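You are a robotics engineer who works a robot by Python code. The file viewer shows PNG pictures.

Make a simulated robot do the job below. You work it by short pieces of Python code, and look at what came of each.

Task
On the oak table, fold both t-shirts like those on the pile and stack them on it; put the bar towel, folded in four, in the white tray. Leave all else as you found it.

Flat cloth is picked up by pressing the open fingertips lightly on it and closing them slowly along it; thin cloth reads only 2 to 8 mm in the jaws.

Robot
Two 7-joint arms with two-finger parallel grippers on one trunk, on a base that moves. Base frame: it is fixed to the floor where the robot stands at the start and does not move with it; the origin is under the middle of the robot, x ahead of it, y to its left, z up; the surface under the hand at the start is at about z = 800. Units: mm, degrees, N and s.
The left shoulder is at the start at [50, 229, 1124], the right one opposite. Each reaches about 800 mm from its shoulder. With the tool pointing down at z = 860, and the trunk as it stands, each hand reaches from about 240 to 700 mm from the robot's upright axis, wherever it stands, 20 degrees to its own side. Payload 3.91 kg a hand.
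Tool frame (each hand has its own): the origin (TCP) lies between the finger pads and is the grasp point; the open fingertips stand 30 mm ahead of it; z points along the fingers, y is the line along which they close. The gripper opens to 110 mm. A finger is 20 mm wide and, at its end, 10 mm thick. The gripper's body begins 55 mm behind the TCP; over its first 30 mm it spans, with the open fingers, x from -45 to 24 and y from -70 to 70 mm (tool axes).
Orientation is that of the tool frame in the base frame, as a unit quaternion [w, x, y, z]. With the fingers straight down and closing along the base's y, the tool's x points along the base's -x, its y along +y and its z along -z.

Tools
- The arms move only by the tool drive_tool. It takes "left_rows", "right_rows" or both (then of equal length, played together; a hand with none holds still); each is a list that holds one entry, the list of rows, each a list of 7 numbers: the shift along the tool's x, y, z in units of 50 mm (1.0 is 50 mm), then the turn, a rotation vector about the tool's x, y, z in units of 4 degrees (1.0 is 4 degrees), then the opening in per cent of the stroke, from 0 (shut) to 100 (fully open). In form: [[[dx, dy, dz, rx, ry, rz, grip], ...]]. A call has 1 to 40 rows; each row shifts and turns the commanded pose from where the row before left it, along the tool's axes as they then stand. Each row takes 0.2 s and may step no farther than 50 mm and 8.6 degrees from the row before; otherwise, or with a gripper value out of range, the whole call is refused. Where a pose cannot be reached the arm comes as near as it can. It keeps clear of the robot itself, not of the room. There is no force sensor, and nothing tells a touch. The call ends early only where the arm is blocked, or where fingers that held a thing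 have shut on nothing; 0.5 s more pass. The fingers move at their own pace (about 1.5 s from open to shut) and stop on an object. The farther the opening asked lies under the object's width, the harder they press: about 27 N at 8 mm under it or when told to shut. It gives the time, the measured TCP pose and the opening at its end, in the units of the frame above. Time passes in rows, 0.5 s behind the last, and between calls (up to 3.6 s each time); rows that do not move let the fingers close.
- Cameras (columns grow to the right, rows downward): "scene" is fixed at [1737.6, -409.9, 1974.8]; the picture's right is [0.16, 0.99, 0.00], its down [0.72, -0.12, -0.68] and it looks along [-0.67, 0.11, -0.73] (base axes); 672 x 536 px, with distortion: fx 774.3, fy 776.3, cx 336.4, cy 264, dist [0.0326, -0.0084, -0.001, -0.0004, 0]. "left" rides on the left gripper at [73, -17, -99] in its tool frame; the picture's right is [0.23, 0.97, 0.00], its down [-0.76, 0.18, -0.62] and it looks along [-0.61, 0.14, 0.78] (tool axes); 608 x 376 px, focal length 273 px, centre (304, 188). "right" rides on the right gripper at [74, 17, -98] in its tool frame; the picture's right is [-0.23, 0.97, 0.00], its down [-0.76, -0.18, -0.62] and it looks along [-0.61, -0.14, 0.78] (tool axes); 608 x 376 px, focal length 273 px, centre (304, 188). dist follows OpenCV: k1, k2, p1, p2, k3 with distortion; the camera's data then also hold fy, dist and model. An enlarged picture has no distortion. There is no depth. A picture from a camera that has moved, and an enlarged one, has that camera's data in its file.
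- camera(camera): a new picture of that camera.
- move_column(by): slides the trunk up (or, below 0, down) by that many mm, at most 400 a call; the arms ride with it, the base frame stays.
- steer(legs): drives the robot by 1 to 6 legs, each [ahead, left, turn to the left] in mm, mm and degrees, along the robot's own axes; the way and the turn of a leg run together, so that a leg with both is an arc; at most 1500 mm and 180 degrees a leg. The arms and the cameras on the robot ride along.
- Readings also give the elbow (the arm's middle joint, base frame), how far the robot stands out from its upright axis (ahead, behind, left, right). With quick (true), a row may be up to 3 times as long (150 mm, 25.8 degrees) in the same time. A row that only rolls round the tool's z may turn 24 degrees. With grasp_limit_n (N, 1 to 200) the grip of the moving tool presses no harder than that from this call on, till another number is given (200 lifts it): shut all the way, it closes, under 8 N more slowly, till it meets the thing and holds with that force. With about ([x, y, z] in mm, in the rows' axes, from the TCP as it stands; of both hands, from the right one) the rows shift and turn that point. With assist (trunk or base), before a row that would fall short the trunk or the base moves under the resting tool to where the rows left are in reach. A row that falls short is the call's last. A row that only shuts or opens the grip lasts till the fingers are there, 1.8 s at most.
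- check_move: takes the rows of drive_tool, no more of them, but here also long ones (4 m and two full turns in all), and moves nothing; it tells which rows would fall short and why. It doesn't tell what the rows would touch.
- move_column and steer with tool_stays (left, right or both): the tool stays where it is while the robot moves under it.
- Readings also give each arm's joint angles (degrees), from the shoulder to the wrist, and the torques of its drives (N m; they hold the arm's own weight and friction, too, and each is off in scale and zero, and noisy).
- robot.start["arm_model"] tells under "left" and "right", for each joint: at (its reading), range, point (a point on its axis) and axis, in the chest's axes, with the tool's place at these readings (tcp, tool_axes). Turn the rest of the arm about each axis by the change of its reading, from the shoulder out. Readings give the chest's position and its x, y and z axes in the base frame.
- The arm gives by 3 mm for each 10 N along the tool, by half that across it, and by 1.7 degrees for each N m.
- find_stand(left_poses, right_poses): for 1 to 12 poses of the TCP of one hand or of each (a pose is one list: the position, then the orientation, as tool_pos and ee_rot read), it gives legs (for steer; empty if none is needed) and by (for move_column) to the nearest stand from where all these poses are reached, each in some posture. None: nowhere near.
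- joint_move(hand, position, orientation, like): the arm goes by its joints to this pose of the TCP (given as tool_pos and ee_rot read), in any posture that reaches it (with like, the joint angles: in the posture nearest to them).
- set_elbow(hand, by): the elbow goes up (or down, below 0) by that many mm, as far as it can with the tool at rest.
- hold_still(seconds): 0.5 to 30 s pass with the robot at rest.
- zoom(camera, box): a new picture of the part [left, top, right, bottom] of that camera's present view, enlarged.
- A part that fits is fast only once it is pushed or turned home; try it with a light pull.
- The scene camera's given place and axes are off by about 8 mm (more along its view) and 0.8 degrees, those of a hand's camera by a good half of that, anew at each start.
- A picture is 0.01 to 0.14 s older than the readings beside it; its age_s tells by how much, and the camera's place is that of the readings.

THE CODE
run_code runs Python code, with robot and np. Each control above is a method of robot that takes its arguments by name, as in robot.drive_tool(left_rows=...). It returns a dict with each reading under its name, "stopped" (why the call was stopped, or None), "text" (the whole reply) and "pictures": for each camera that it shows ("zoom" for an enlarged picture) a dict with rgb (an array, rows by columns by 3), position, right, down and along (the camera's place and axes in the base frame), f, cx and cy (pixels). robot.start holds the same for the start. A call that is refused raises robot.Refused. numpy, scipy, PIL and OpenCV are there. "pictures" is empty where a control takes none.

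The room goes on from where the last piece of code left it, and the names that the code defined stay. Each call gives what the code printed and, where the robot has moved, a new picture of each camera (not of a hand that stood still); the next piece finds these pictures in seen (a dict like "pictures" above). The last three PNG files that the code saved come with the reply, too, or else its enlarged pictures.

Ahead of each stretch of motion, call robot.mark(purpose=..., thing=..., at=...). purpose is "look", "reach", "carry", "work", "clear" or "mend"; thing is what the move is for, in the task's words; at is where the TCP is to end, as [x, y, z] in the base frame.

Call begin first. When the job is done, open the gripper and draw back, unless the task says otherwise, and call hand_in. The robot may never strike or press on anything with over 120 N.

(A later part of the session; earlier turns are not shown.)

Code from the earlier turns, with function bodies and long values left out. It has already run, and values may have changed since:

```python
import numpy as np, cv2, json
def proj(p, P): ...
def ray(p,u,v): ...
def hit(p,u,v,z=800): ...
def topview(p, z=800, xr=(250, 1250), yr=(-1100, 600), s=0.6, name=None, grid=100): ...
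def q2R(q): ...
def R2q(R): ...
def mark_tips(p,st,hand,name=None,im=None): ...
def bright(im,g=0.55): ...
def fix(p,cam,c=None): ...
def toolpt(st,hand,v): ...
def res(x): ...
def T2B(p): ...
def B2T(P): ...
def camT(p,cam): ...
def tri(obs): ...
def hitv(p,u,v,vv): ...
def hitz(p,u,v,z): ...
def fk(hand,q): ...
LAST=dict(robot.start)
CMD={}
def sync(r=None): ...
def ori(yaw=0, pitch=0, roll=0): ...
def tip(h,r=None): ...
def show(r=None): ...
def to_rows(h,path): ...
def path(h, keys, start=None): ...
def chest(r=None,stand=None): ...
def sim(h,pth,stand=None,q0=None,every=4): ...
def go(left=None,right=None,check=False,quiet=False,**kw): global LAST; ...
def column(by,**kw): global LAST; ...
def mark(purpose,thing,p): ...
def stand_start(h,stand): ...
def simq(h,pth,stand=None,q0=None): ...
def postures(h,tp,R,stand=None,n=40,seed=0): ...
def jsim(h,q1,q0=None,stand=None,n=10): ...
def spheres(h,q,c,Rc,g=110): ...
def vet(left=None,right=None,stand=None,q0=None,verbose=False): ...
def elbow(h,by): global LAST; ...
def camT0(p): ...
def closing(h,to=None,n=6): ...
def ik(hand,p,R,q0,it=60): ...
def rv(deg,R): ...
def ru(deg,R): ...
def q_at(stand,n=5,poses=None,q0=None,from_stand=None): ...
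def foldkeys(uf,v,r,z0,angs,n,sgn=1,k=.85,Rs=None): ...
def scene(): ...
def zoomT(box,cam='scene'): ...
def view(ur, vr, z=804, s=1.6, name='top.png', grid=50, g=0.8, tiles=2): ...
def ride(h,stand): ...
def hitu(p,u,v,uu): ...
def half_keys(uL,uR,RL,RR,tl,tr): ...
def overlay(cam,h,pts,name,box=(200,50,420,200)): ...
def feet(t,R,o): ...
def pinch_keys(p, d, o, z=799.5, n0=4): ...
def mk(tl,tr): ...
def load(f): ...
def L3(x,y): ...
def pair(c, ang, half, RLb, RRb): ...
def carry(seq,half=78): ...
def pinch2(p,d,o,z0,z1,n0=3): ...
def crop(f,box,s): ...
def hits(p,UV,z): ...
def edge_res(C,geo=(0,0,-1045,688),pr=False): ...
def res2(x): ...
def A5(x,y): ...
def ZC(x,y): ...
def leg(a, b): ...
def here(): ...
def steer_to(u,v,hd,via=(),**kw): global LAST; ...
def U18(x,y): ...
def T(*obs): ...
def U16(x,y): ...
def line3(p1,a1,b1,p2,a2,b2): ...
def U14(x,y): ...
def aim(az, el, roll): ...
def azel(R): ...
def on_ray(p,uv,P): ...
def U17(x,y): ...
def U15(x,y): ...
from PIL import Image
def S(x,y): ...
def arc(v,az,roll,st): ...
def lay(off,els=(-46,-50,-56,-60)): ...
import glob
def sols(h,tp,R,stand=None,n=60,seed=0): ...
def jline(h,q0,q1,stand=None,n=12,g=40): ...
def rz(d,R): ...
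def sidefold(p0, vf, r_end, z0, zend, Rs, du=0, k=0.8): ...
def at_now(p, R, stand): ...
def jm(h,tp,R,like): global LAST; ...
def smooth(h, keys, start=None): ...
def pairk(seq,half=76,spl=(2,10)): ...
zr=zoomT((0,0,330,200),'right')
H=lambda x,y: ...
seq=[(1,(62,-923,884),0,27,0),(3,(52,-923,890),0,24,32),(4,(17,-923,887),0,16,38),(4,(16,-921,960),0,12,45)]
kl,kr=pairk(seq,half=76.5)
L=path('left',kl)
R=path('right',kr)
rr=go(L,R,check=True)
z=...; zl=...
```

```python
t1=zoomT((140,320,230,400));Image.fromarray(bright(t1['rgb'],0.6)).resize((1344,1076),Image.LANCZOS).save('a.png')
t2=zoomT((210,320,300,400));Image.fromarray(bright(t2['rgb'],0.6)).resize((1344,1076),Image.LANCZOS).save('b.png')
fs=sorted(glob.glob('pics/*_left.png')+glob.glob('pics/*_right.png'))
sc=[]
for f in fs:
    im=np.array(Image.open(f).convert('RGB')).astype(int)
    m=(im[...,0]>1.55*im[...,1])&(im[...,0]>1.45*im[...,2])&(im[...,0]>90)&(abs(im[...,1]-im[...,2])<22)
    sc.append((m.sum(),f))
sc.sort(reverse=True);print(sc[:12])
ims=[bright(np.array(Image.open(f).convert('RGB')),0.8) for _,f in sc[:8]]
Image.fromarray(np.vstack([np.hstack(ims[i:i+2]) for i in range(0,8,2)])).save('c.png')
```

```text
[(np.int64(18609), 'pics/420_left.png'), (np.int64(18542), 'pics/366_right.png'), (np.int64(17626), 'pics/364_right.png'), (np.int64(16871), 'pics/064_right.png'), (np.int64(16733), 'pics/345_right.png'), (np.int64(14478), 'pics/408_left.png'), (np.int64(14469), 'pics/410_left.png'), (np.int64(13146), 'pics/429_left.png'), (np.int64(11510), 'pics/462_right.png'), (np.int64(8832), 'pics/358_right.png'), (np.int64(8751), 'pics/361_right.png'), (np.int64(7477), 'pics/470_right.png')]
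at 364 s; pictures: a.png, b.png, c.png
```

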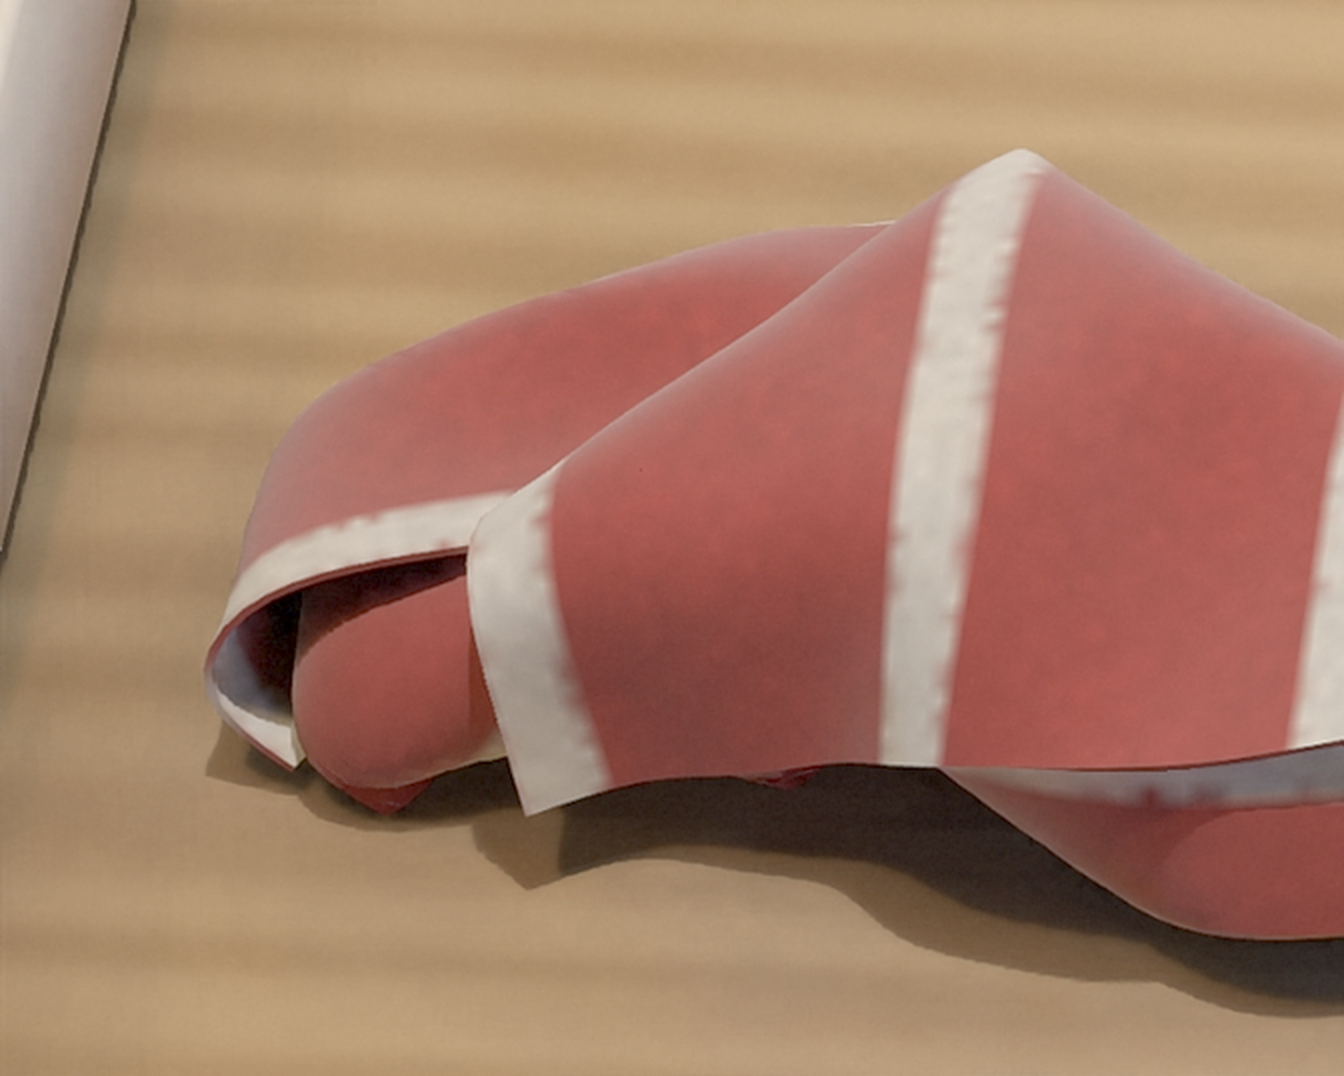

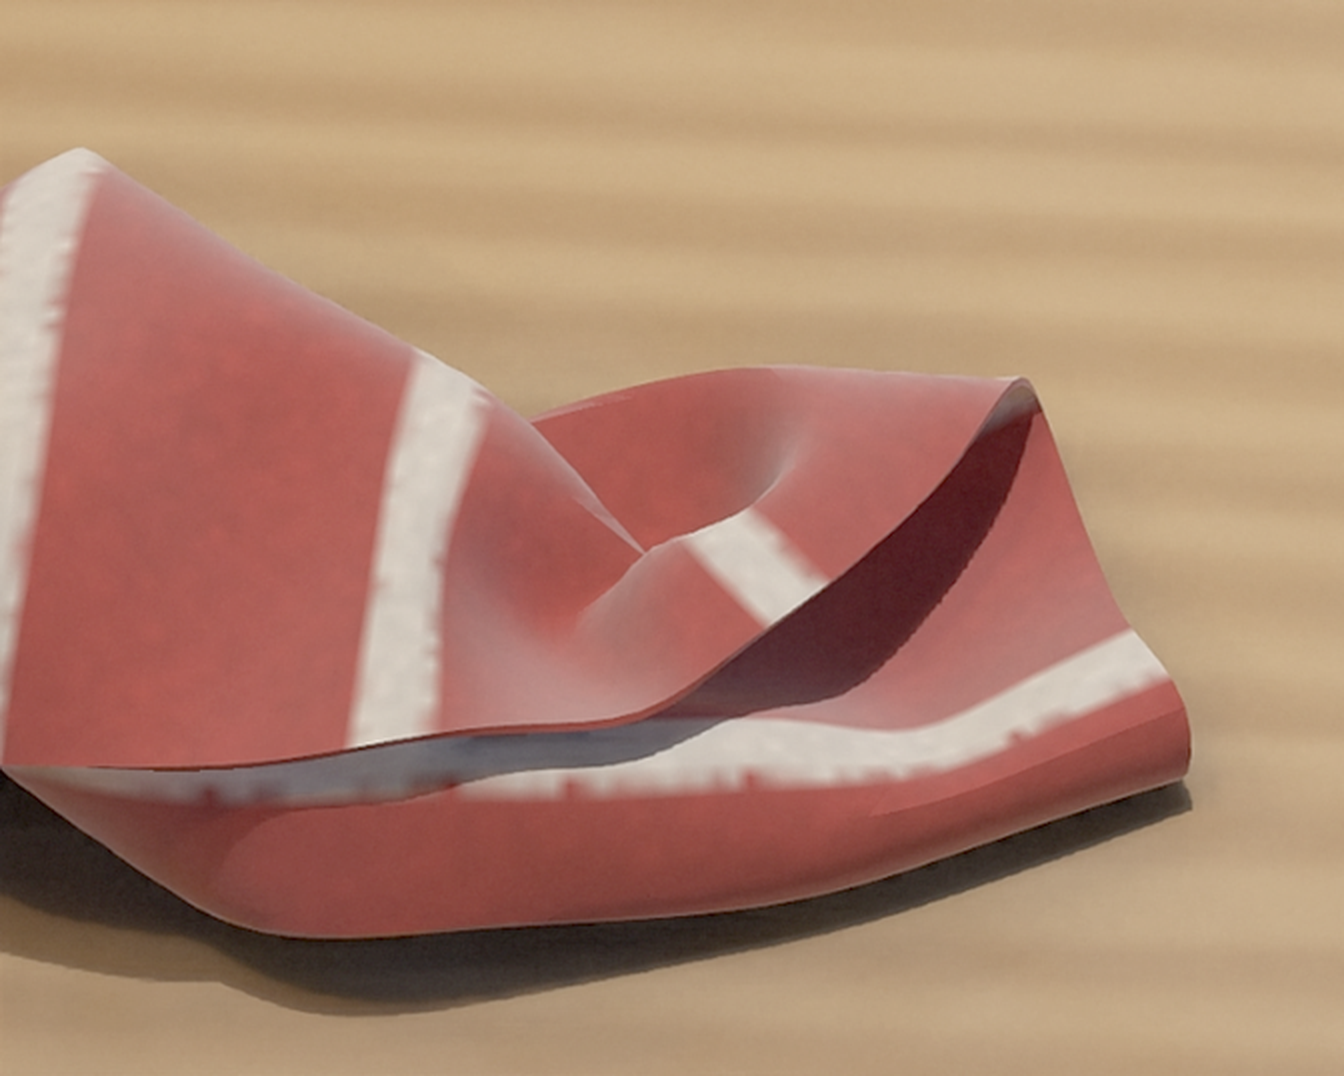

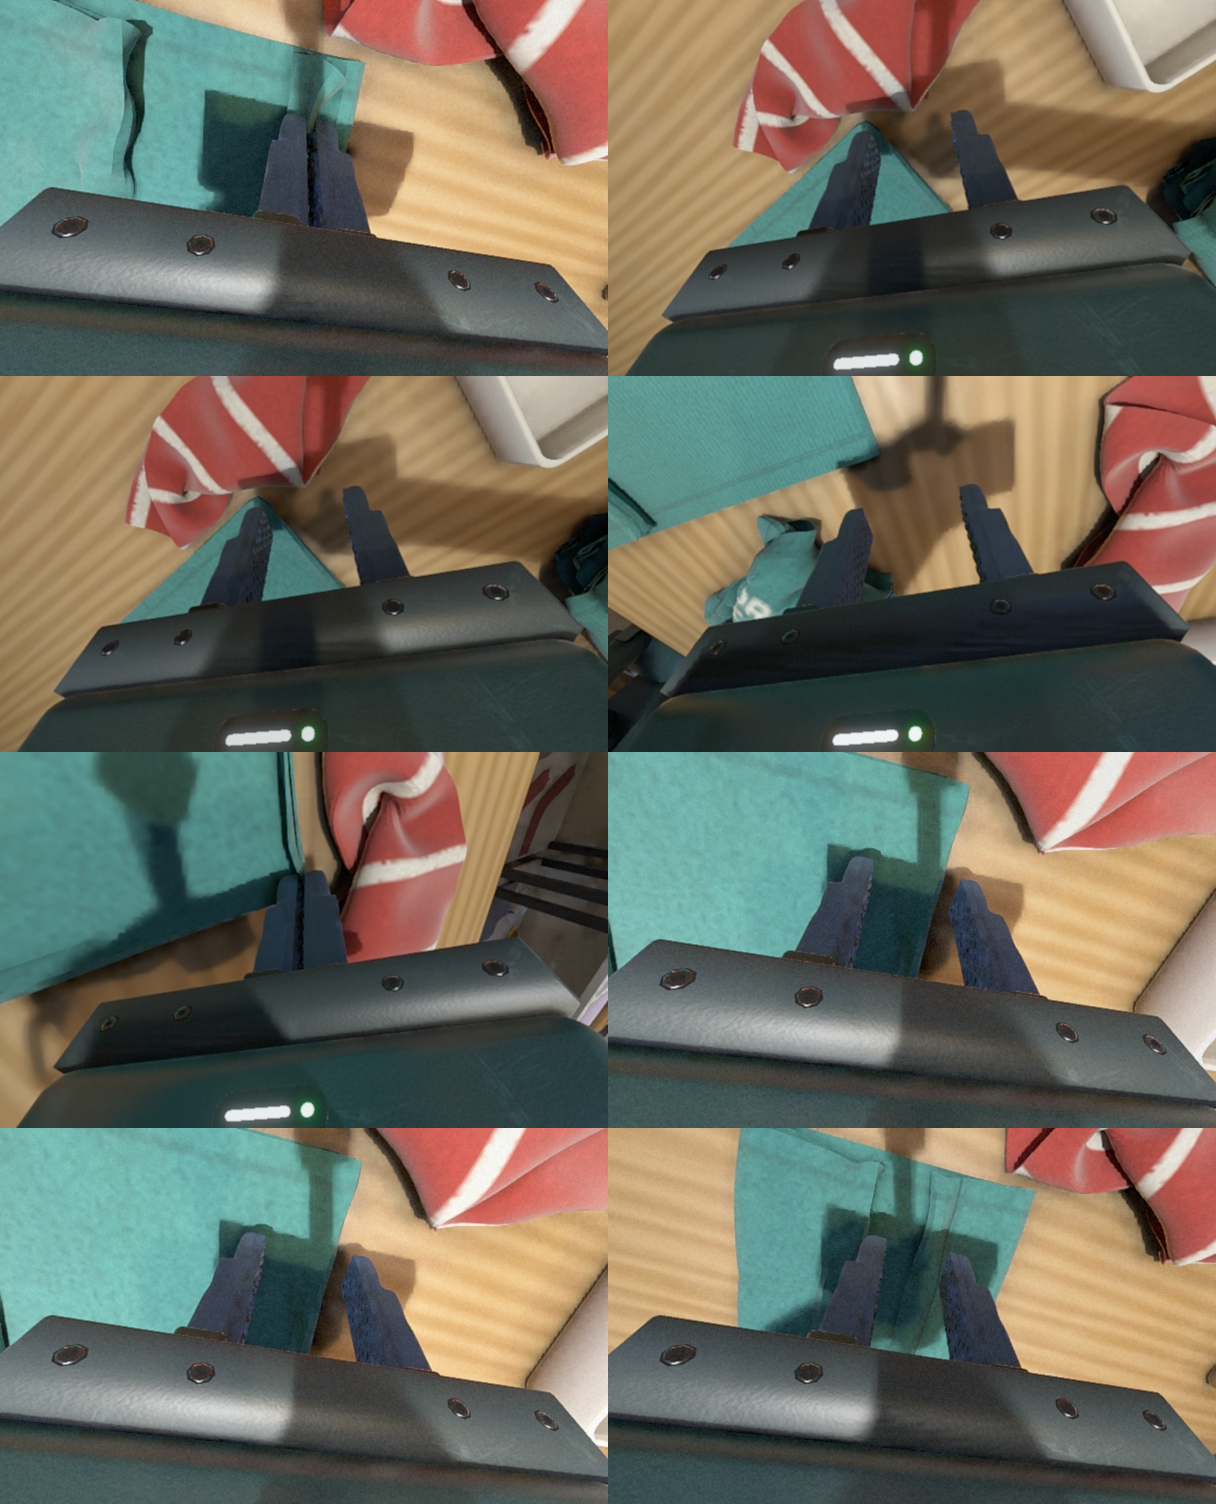

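```python
for f in ('358_right','361_right','470_right','462_right'):
    print(f,list(load(f+'.json').keys())[:14]);break
cand=[f for _,f in sc[:40]]
ims=[];names=[]
for f in sorted(cand):
    try: pp=camT(load(f[5:].replace('.png','.json')),'left' if 'left' in f else 'right')
    except Exception as e: continue
    uv=proj(pp,[[546,-742,815]])[0]
    if 30<uv[0]<578 and 30<uv[1]<215 and (np.array([546,-742,815])-pp['position'])@pp['along']>0:
        x,y=int(uv[0])-50,int(uv[1])-50
        crop=np.array(Image.fromarray(pp['rgb']).crop((x,y,x+100,y+100)).resize((400,400),Image.LANCZOS));crop=bright(crop,0.7).copy()
        cv2.putText(crop,f[5:-4]+' %d,%d'%(x,y),(4,16),cv2.FONT_HERSHEY_SIMPLEX,0.55,(255,255,0),1);ims.append(crop);names.append((f,pp['position'].round()))
print(names)
ims=ims[:9]
while len(ims)%3: ims.append(np.zeros((400,400,3),np.uint8))
Image.fromarray(np.vstack([np.hstack(ims[i:i+3]) for i in range(0,len(ims),3)])).save('c.png')
STW=(-208,-650,30,1150)
RT1=rv(8,ru(22,ori(-180)))
pr_,Rr_=at_now((535,-750,915),RT1,STW);pl_,Rl_=at_now((250,-300,1020),rv(25,ori(-110)),STW);print(pr_.round(),pl_.round())
L=smooth('left',[(6,(130,-850,1010),None,None),(8,pl_,Rl_,50)]);R=smooth('right',[(6,(130,-1180,985),None,None),(8,pr_,Rr_,44)])
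q=vet(L,R);go(L,R,check=True)
R2=path('right',[(6,(548,-745,812),RT1,44)],start=(np.array([535,-750,915.]),RT1,44))
vet(None,R2,stand=STW,q0=q);
```

```text
358_right ['position', 'right', 'down', 'along', 'f', 'cx', 'cy', 'age_s', 'rgb']
[('pics/128_left.png', array([ 235., -319., 1266.])), ('pics/128_right.png', array([ 223., -494., 1282.])), ('pics/247_left.png', array([ 179., -259., 1271.])), ('pics/247_right.png', array([ 187., -879., 1299.])), ('pics/253_right.png', array([ 117., -824., 1108.])), ('pics/256_right.png', array([ 117., -824., 1108.])), ('pics/262_right.png', array([ 117., -824., 1108.])), ('pics/297_left.png', array([ 110., -260., 1434.])), ('pics/303_left.png', array([ 110., -260., 1434.])), ('pics/305_left.png', array([ 110., -260., 1434.])), ('pics/314_left.png', array([ 110., -260., 1434.])), ('pics/319_right.png', array([  -4., -586., 1272.])), ('pics/328_right.png', array([  37., -578., 1290.])), ('pics/329_right.png', array([  37., -578., 1290.])), ('pics/333_right.png', array([-158., -577., 1441.])), ('pics/337_right.png', array([-158., -577., 1281.])), ('pics/358_right.png', array([ 376., -581., 1101.])), ('pics/361_right.png', array([ 376., -581., 1101.])), ('pics/485_left.png', array([ 297., -378., 1258.])), ('pics/485_right.png', array([ 279., -557., 1280.]))]
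[  412. -1321.   915.] [ 208. -829. 1020.]
ik err L/R [0.2 0. ] | clear hands 77@0 wall 560@0 handle/sill 512 table 168 | joint margin [21.  6.]
  end q [  91.   30.  -78.   90. -102.   80.  100.] [ 88.  58. -94.  56. -71.  68.  22.] elbows [-120. -639. 1157.] [   79. -1469.  1142.]
max step 47.4 mm 7.2 deg
every row is in reach
ik err L/R [0. 0.] | clear hands 420@5 wall 134@0 handle/sill 147 table 66 | joint margin [35. 39.]
  end q [  91.   30.  -78.   90. -102.   80.  100.] [ 76.  50. -93.  41. -65.  60.  11.] elbows [-106. -169. 1157.] [ 243. -912. 1095.]
at 364 s; pictures: scene, c.png
```

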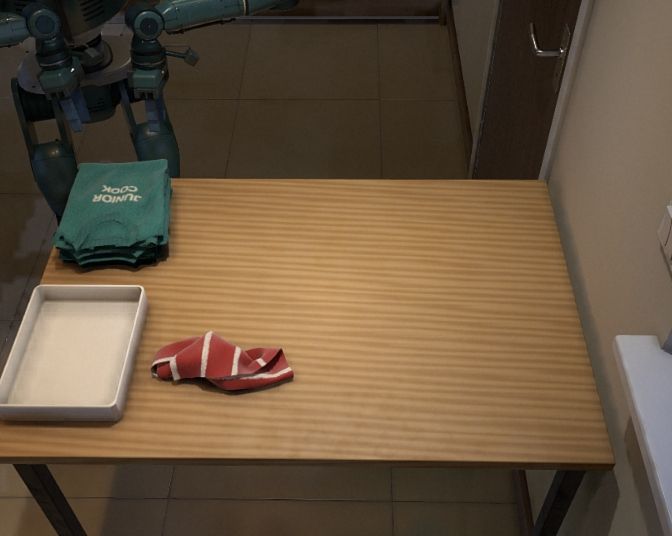

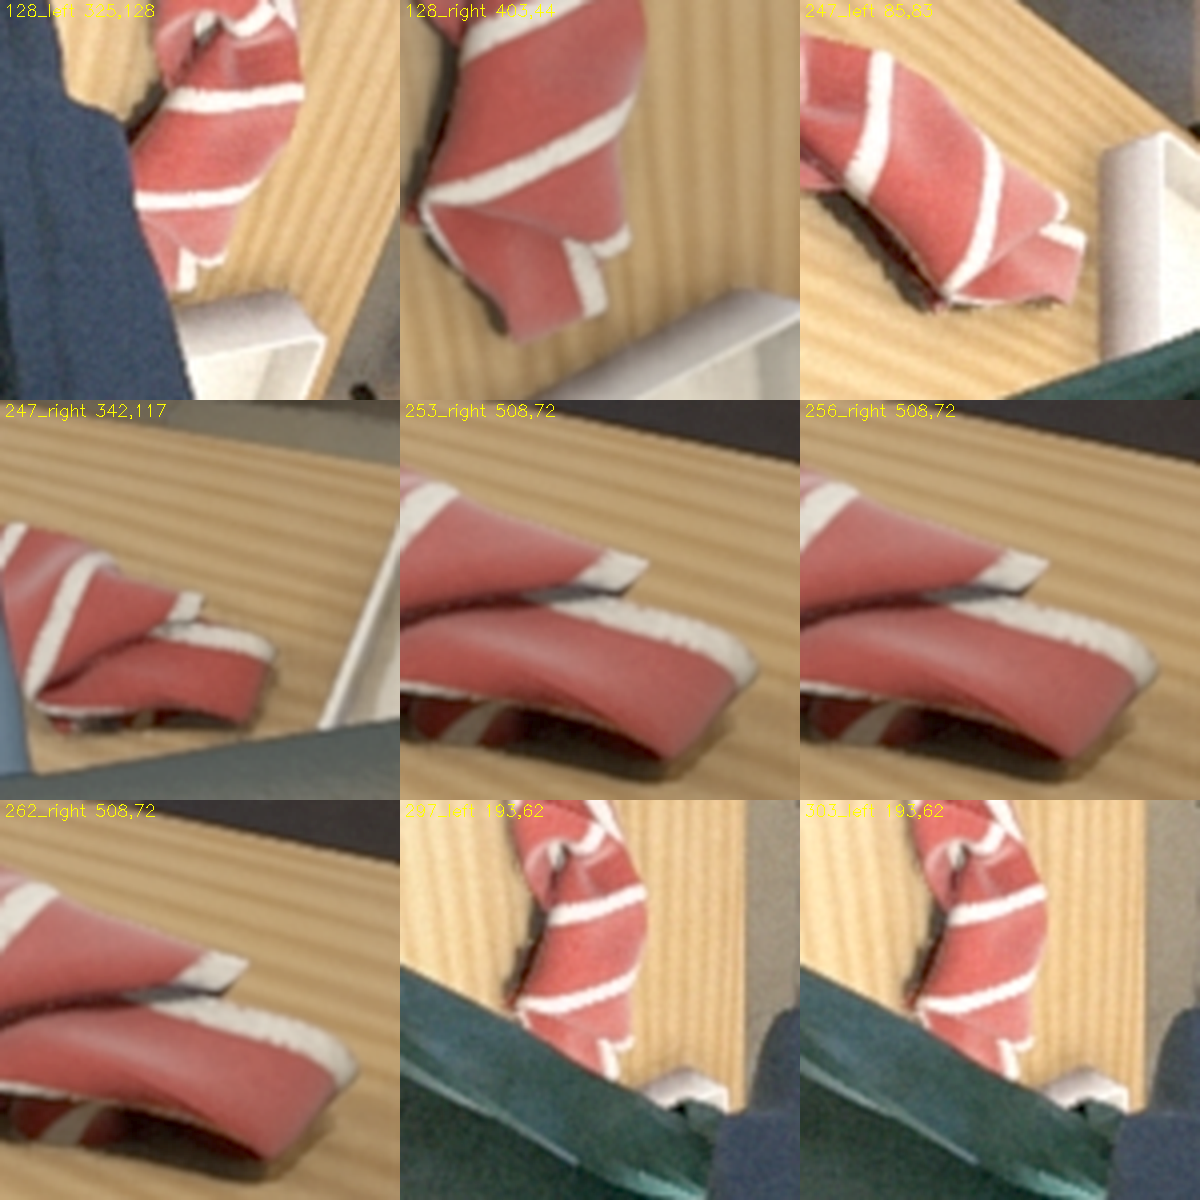

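```python
p253=camT(load('253_right.json'),'right');p128=camT(load('128_right.json'),'right')
A1=T((t1,H(528,815)),(p253,(570.5,113.25)),(p128,(460.5,103.5)))
mark('reach','bar towel',(548,-745,840))
go(L,R,quiet=True)
r=steer_to(*STW[:3],via=[(-315,-860,25)])
q_=camT(robot.camera(camera='right')['pictures']['right'],'right');Image.fromarray(bright(q_['rgb'],0.7)).resize((1216,752),Image.LANCZOS).save('a.png')
```

```text
[ 549.9 -747.6  827.9] [10.9  2.3 11. ]
t 371.8 stopped None | robot [-206. -653.] 30.0 chest z 1149.3 out [630.0, 300.0, 430.0, 570.0]
  left tip [ 249.8 -302.8 1019.4] err [0. 0. 0.] rot err 0.0 open 48.7 elbow [-109. -172. 1172.] q [94, 30, -83, 90, -99, 78, 101] tq [15.46, 0.1, 6.53, 0.62]
  right tip [ 536.6 -752.2  915.7] err [0. 0. 0.] rot err 0.0 open 43.2 elbow [ 235. -957. 1142.] q [88, 58, -93, 56, -71, 69, 22] tq [8.92, 0.49, 3.79, -0.36]
at 372 s; pictures: scene, right, left, a.png
```

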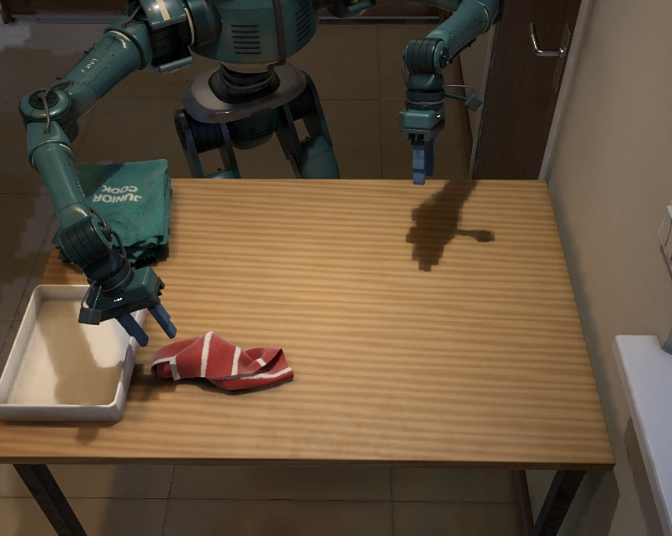

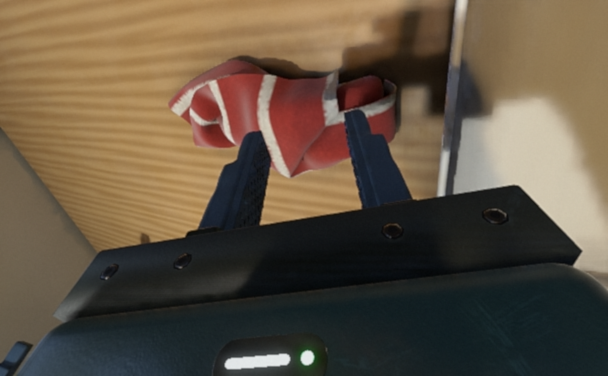

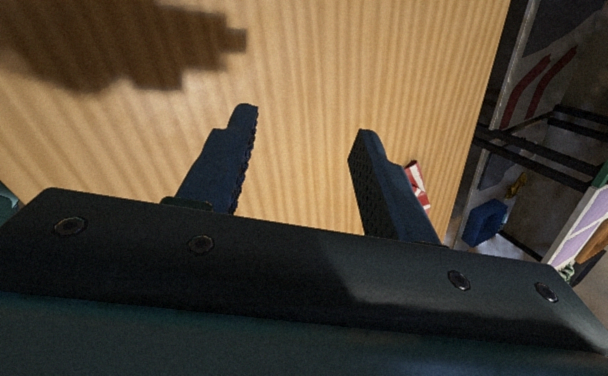

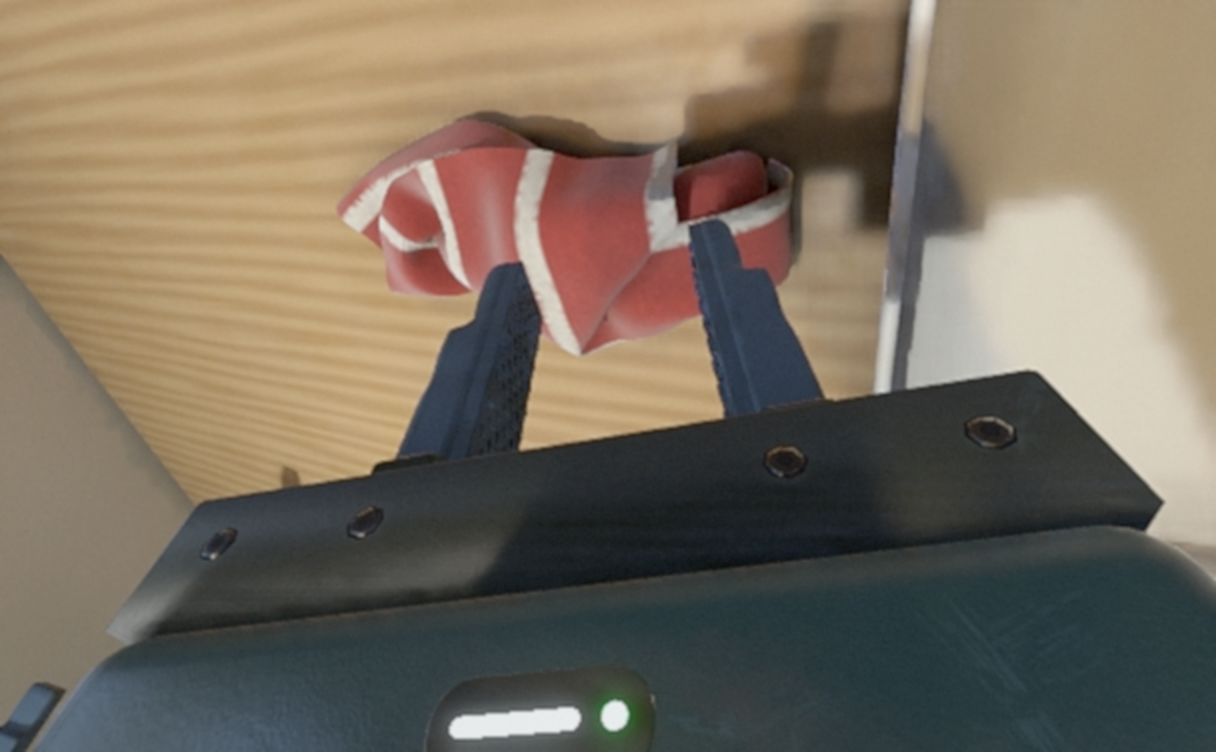

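```python
r1=zoomT((290,50,420,140),'right');Image.fromarray(bright(r1['rgb'],0.7)).resize((1216,752),Image.LANCZOS).save('a.png')
t1=zoomT((140,320,230,400));Image.fromarray(bright(t1['rgb'],0.6)).resize((1344,1076),Image.LANCZOS).save('b.png')
print(r1['position'].round(),t1['position'].round())
T((t1,H(528,815)),(q_,H(676,141)));T((p253,(570.5,113.25)),(q_,H(676,141)));T((p253,(570.5,113.25)),(t1,H(528,815)));
```

```text
[ 591. -817. 1043.] [1309. -429. 1958.]
[ 549.6 -740.3  817. ] [0.8 0.8]
[ 552.4 -746.1  829.3] [1. 1.]
[ 555.4 -742.   825.9] [4.5 4.5]
at 372 s; pictures: a.png, b.png
```

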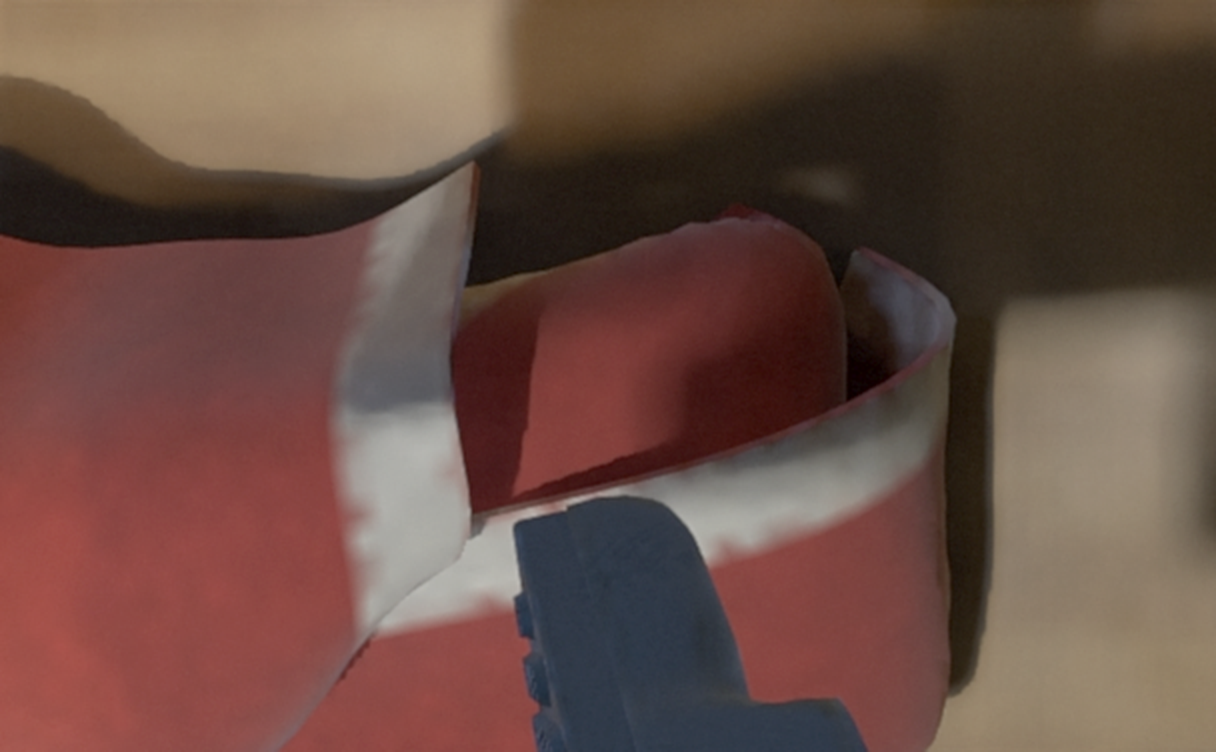

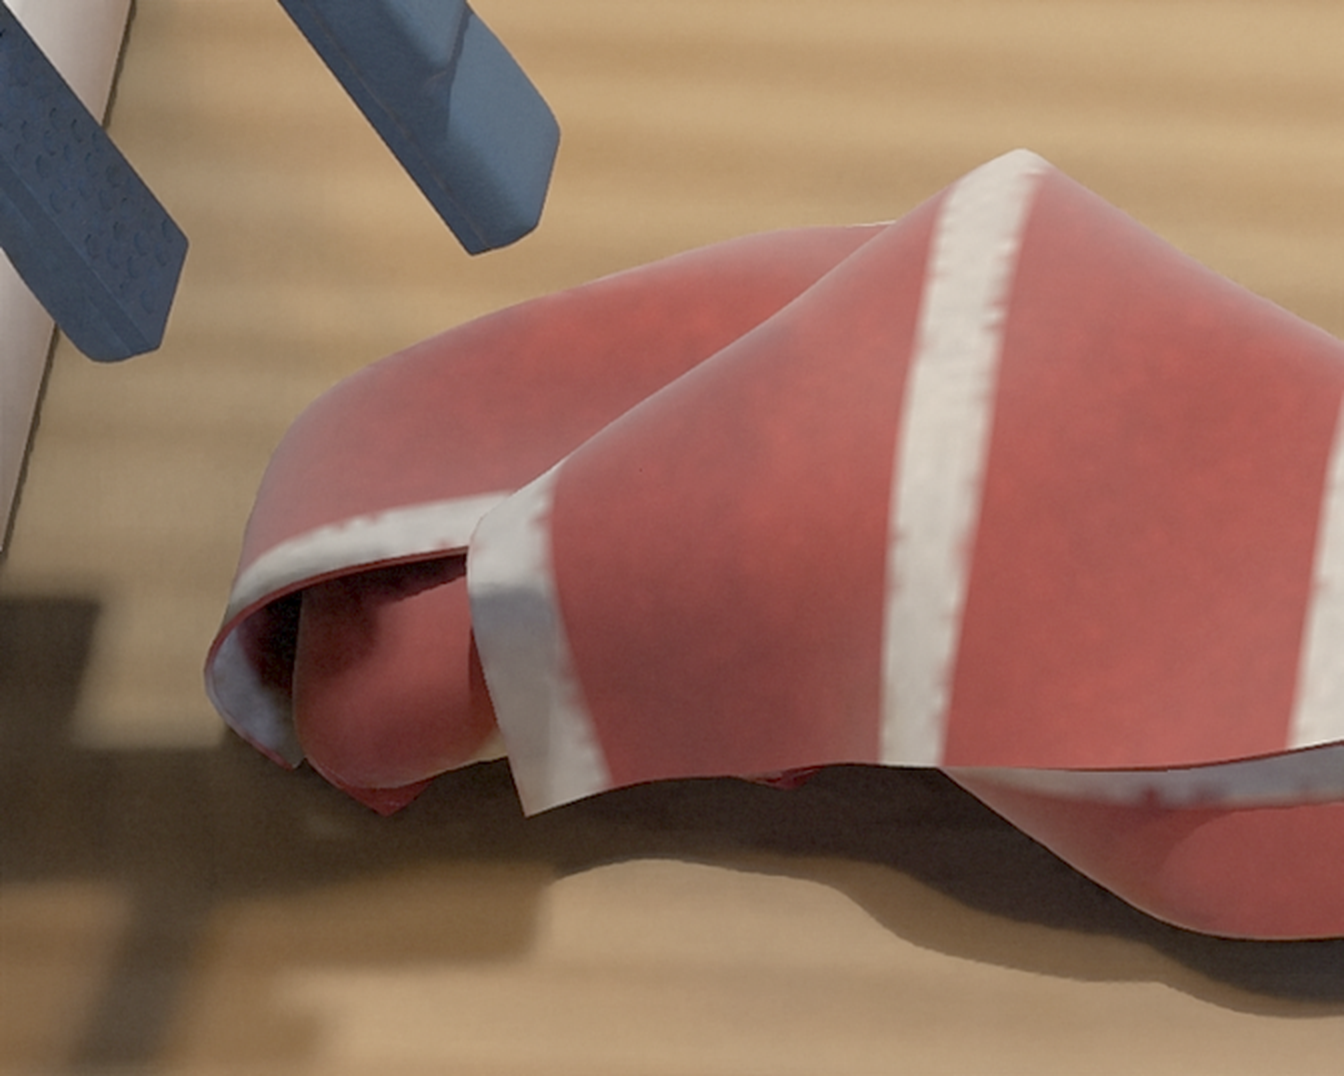

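```python
for n,a,b in [('A1',(528,815),(474,163)),('stripe in',(611,785),(378,218)),('edge mid',(470,585),(455,400)),('edge fold',(478,525),(468,548)),('red corner',(388,814),(735,205)),('A2',(295,770),(860,250)),('bulge',(345,640),(690,385)),('bulge shadow end',(470,640),(540,320))]:
    print(n,end=' ');T((t1,H(*a)),(r1,H(*b)))
print('stripe1 at edge',end=' ');T((t1,H(912,765)),(q_,H(540,150)))
print('peak',end=' ');T((t1,H(1022,150)),(q_,H(580,354)))
print('bulge outline',[hit(r1,*H(x,y),815).round() for x,y in ((465,290),(560,265),(690,222),(790,225),(840,300))])
print('finger tip check',proj(t1,[tip('right')+CMD['right'][1]@np.array([a,b,0]) for a in (-10,10) for b in (-21.6,21.6)])*2)
```

```text
A1 [ 549.7 -740.7  816.6] [1.3 1.3]
stripe in [ 545.6 -730.4  817.2] [1.5 1.5]
edge mid [ 534.6 -746.1  845.6] [2. 2.]
edge fold [ 522.  -746.4  843.8] [0.2 0.2]
red corner [ 541.2 -762.7  803.9] [1.3 1.3]
A2 [ 536.7 -775.2  807.3] [1.3 1.3]
bulge [ 532.  -764.6  831.3] [0.6 0.6]
bulge shadow end [ 536.4 -749.3  833.1] [4. 4.]
stripe1 at edge [ 554.3 -687.2  835.3] [1.5 1.5]
peak [ 455.6 -684.9  836.1] [1.3 1.3]
bulge outline [array([ 539., -739.,  815.]), array([ 540., -749.,  815.]), array([ 543., -762.,  815.]), array([ 542., -771.,  815.]), array([ 535., -776.,  815.])]
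finger tip check [[479.96911656 182.0647025 ]
 [180.52483469 272.25155378]
 [450.67616679 297.21462859]
 [147.92334383 387.4918506 ]]
at 372 s; pictures: none, as the robot has not moved
```

```python
RT2=rz(-20,rv(3,ru(15,ori(-180))))
xT,yT,zT=RT2.T;sg=np.sign(yT[1]);dT=yT*sg;print(xT.round(2),dT.round(2),zT.round(2))
def tip_from_outer(c,o): return np.array(c,float)+10*xT+dT*o/2   # c: near bottom corner of the outer pad
tA=tip_from_outer((541,-752,807),34);tB=tip_from_outer((541,-726,810),1.5);print(tA.round(1),tB.round(1),'inner near corner',(tA-10*xT+17*dT).round(1))
R=path('right',[(6,tA+np.array([3,-6,42]),RT2,34)]);vet(None,R)
R2=path('right',[(4,tA,None,34),(5,tB,None,8)],start=R[-1]);vet(None,R+R2);rr=go(None,R+R2,check=True)
if 'every row' in rr['text']:
    go(None,R)
    overlay('right','right',feet(tip('right',LAST),RT2,34)+feet(tA,RT2,34),'a.png',box=(220,30,420,170))
    t1=zoomT((140,320,230,400));im=bright(t1['rgb'],.6).copy()
    for P in feet(tip('right',LAST),RT2,34)+feet(tA,RT2,34): cv2.polylines(im,[np.round(proj(t1,P)*16).astype(np.int32)],True,(0,255,255),1,cv2.LINE_AA,4)
    Image.fromarray(im).resize((1344,1076),Image.LANCZOS).save('b.png')
```

```text
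[ 0.94 -0.34  0.05] [0.32 0.91 0.26] [ 0.14  0.23 -0.96]
[ 555.8 -739.9  811.9] [ 550.6 -728.7  810.7] inner near corner [ 551.8 -721.   815.8]
ik err L/R [0. 0.] | clear hands 419@5 wall 138@0 handle/sill 159 table 117 | joint margin [38. 41.]
  end q [ 94.  30. -83.  90. -99.  78. 101.] [ 84.  47. -98.  43. -74.  66.  42.] elbows [-109. -173. 1171.] [ 253. -902. 1123.]
ik err L/R [0.  0.1] | clear hands 417@9 wall 138@0 handle/sill 159 table 73 | joint margin [38. 37.]
  end q [ 94.  30. -83.  90. -99.  78. 101.] [ 79.  45. -98.  42. -74.  61.  43.] elbows [-109. -173. 1171.] [ 253. -890. 1103.]
max step 15.0 mm 3.8 deg
every row is in reach
t 373.5 stopped None | robot [-206. -652.] 30.0 chest z 1149.3 out [650.0, 300.0, 430.0, 580.0]
  left tip [ 250.  -302.5 1019.6] err [0.2 0.3 0.2] rot err 0.1 open 48.7 elbow [-109. -172. 1172.] q [94, 30, -83, 90, -99, 78, 101] tq [15.0, 0.46, 6.62, 0.7]
  right tip [ 558.7 -745.8  853.7] err [-0.1  0.1 -0.2] rot err 0.4 open 34.2 elbow [ 254. -902. 1122.] q [84, 48, -97, 43, -75, 66, 42] tq [10.31, 1.4, 2.89, -0.5]
at 373 s; pictures: scene, right, a.png, b.png
```

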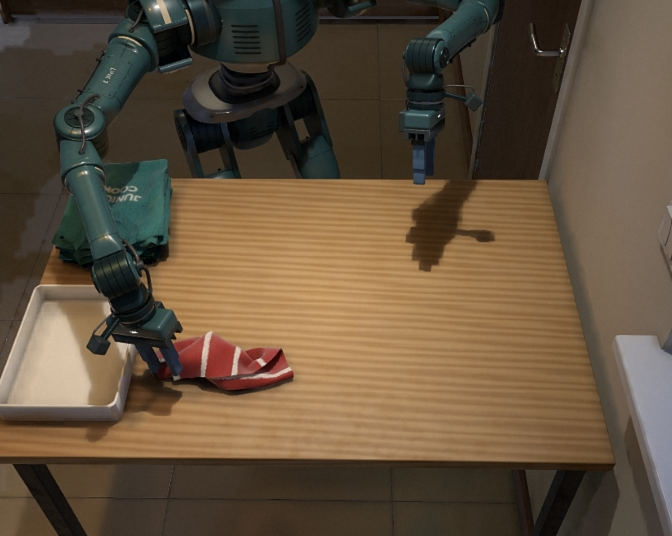

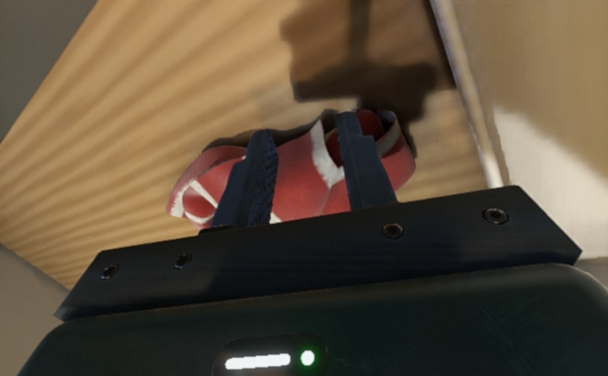

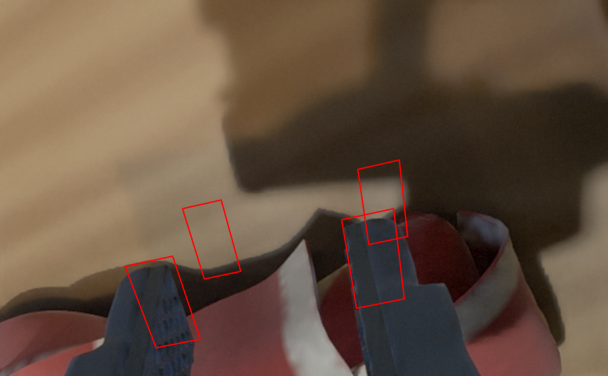

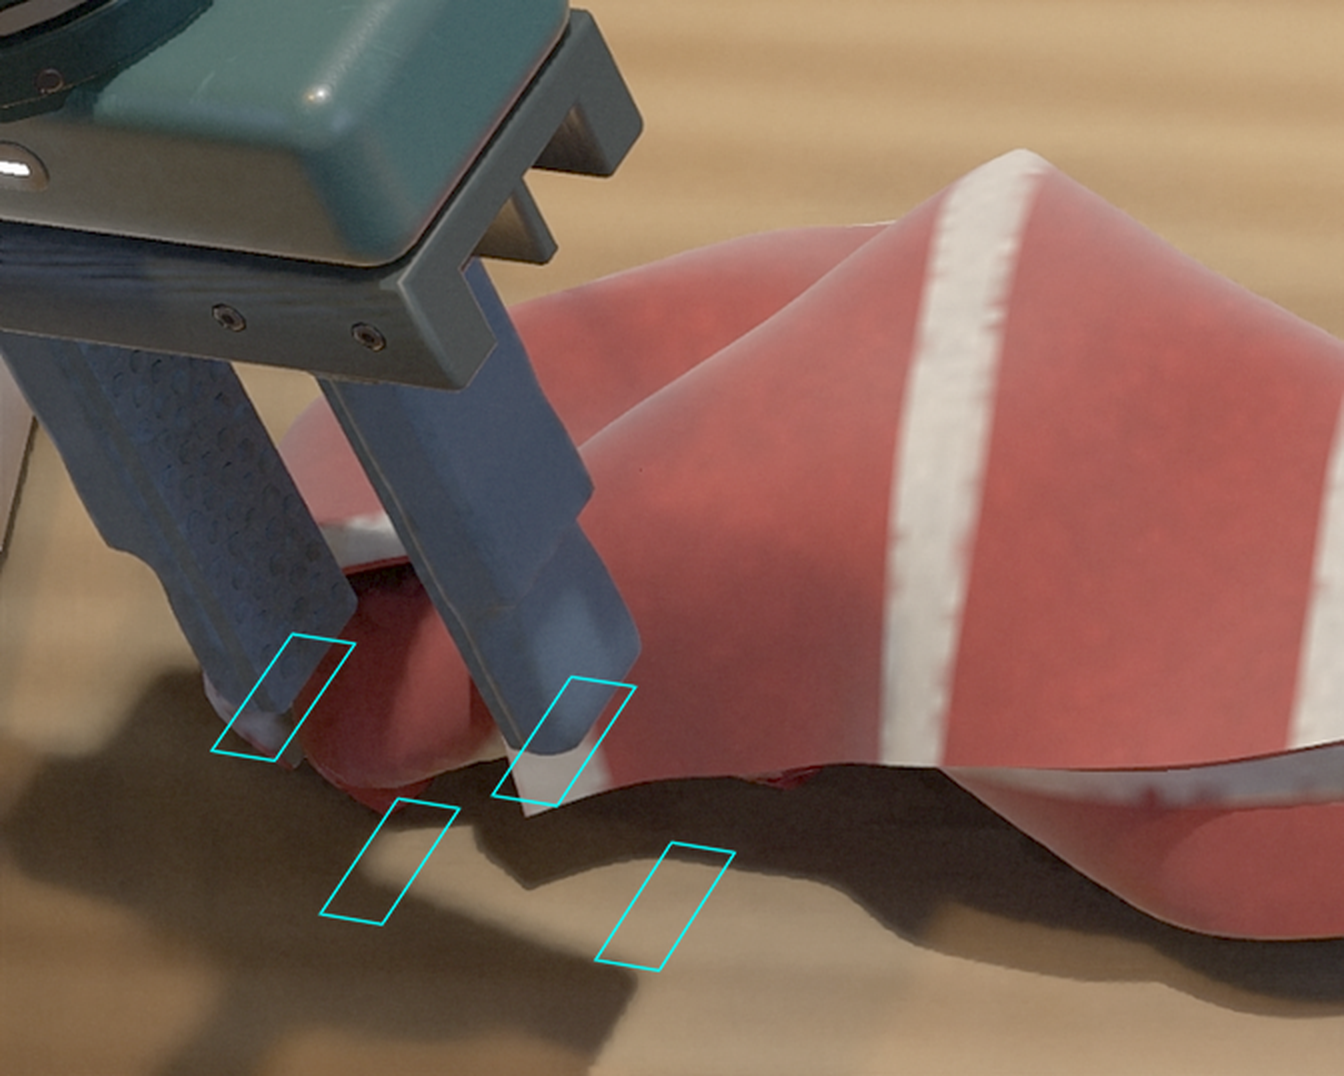

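```python
r2=zoomT((220,30,420,170),'right');T((r2,(303,240)),(r1,H(474,163)));T((r2,(303,240)),(t1,H(528,815)))
R=path('right',[(4,tA,None,34)]);go(None,R)
r3=zoomT((220,80,400,200),'right');Image.fromarray(bright(r3['rgb'],0.6)).resize((1216,752),Image.LANCZOS).save('a.png')
t1=zoomT((140,330,230,410));Image.fromarray(bright(t1['rgb'],.6)).resize((1344,1076),Image.LANCZOS).save('b.png')
```

```text
[ 550.3 -739.4  811.3] [0.7 0.7]
[ 550.8 -740.4  817.2] [1.8 1.8]
t 374.9 stopped None | robot [-206. -652.] 30.0 chest z 1149.3 out [650.0, 300.0, 430.0, 570.0]
  left tip [ 250.  -302.5 1019.6] err [0.2 0.3 0.2] rot err 0.1 open 48.7 elbow [-109. -172. 1172.] q [94, 30, -83, 90, -99, 78, 101] tq [15.08, 0.38, 6.68, 0.73]
  right tip [ 555.4 -739.8  811.8] err [-0.4  0.1 -0.2] rot err 0.3 open 34.2 elbow [ 254. -890. 1102.] q [79, 45, -96, 40, -74, 62, 40] tq [10.43, 1.96, 2.77, -0.7]
at 375 s; pictures: scene, right, a.png, b.png
```

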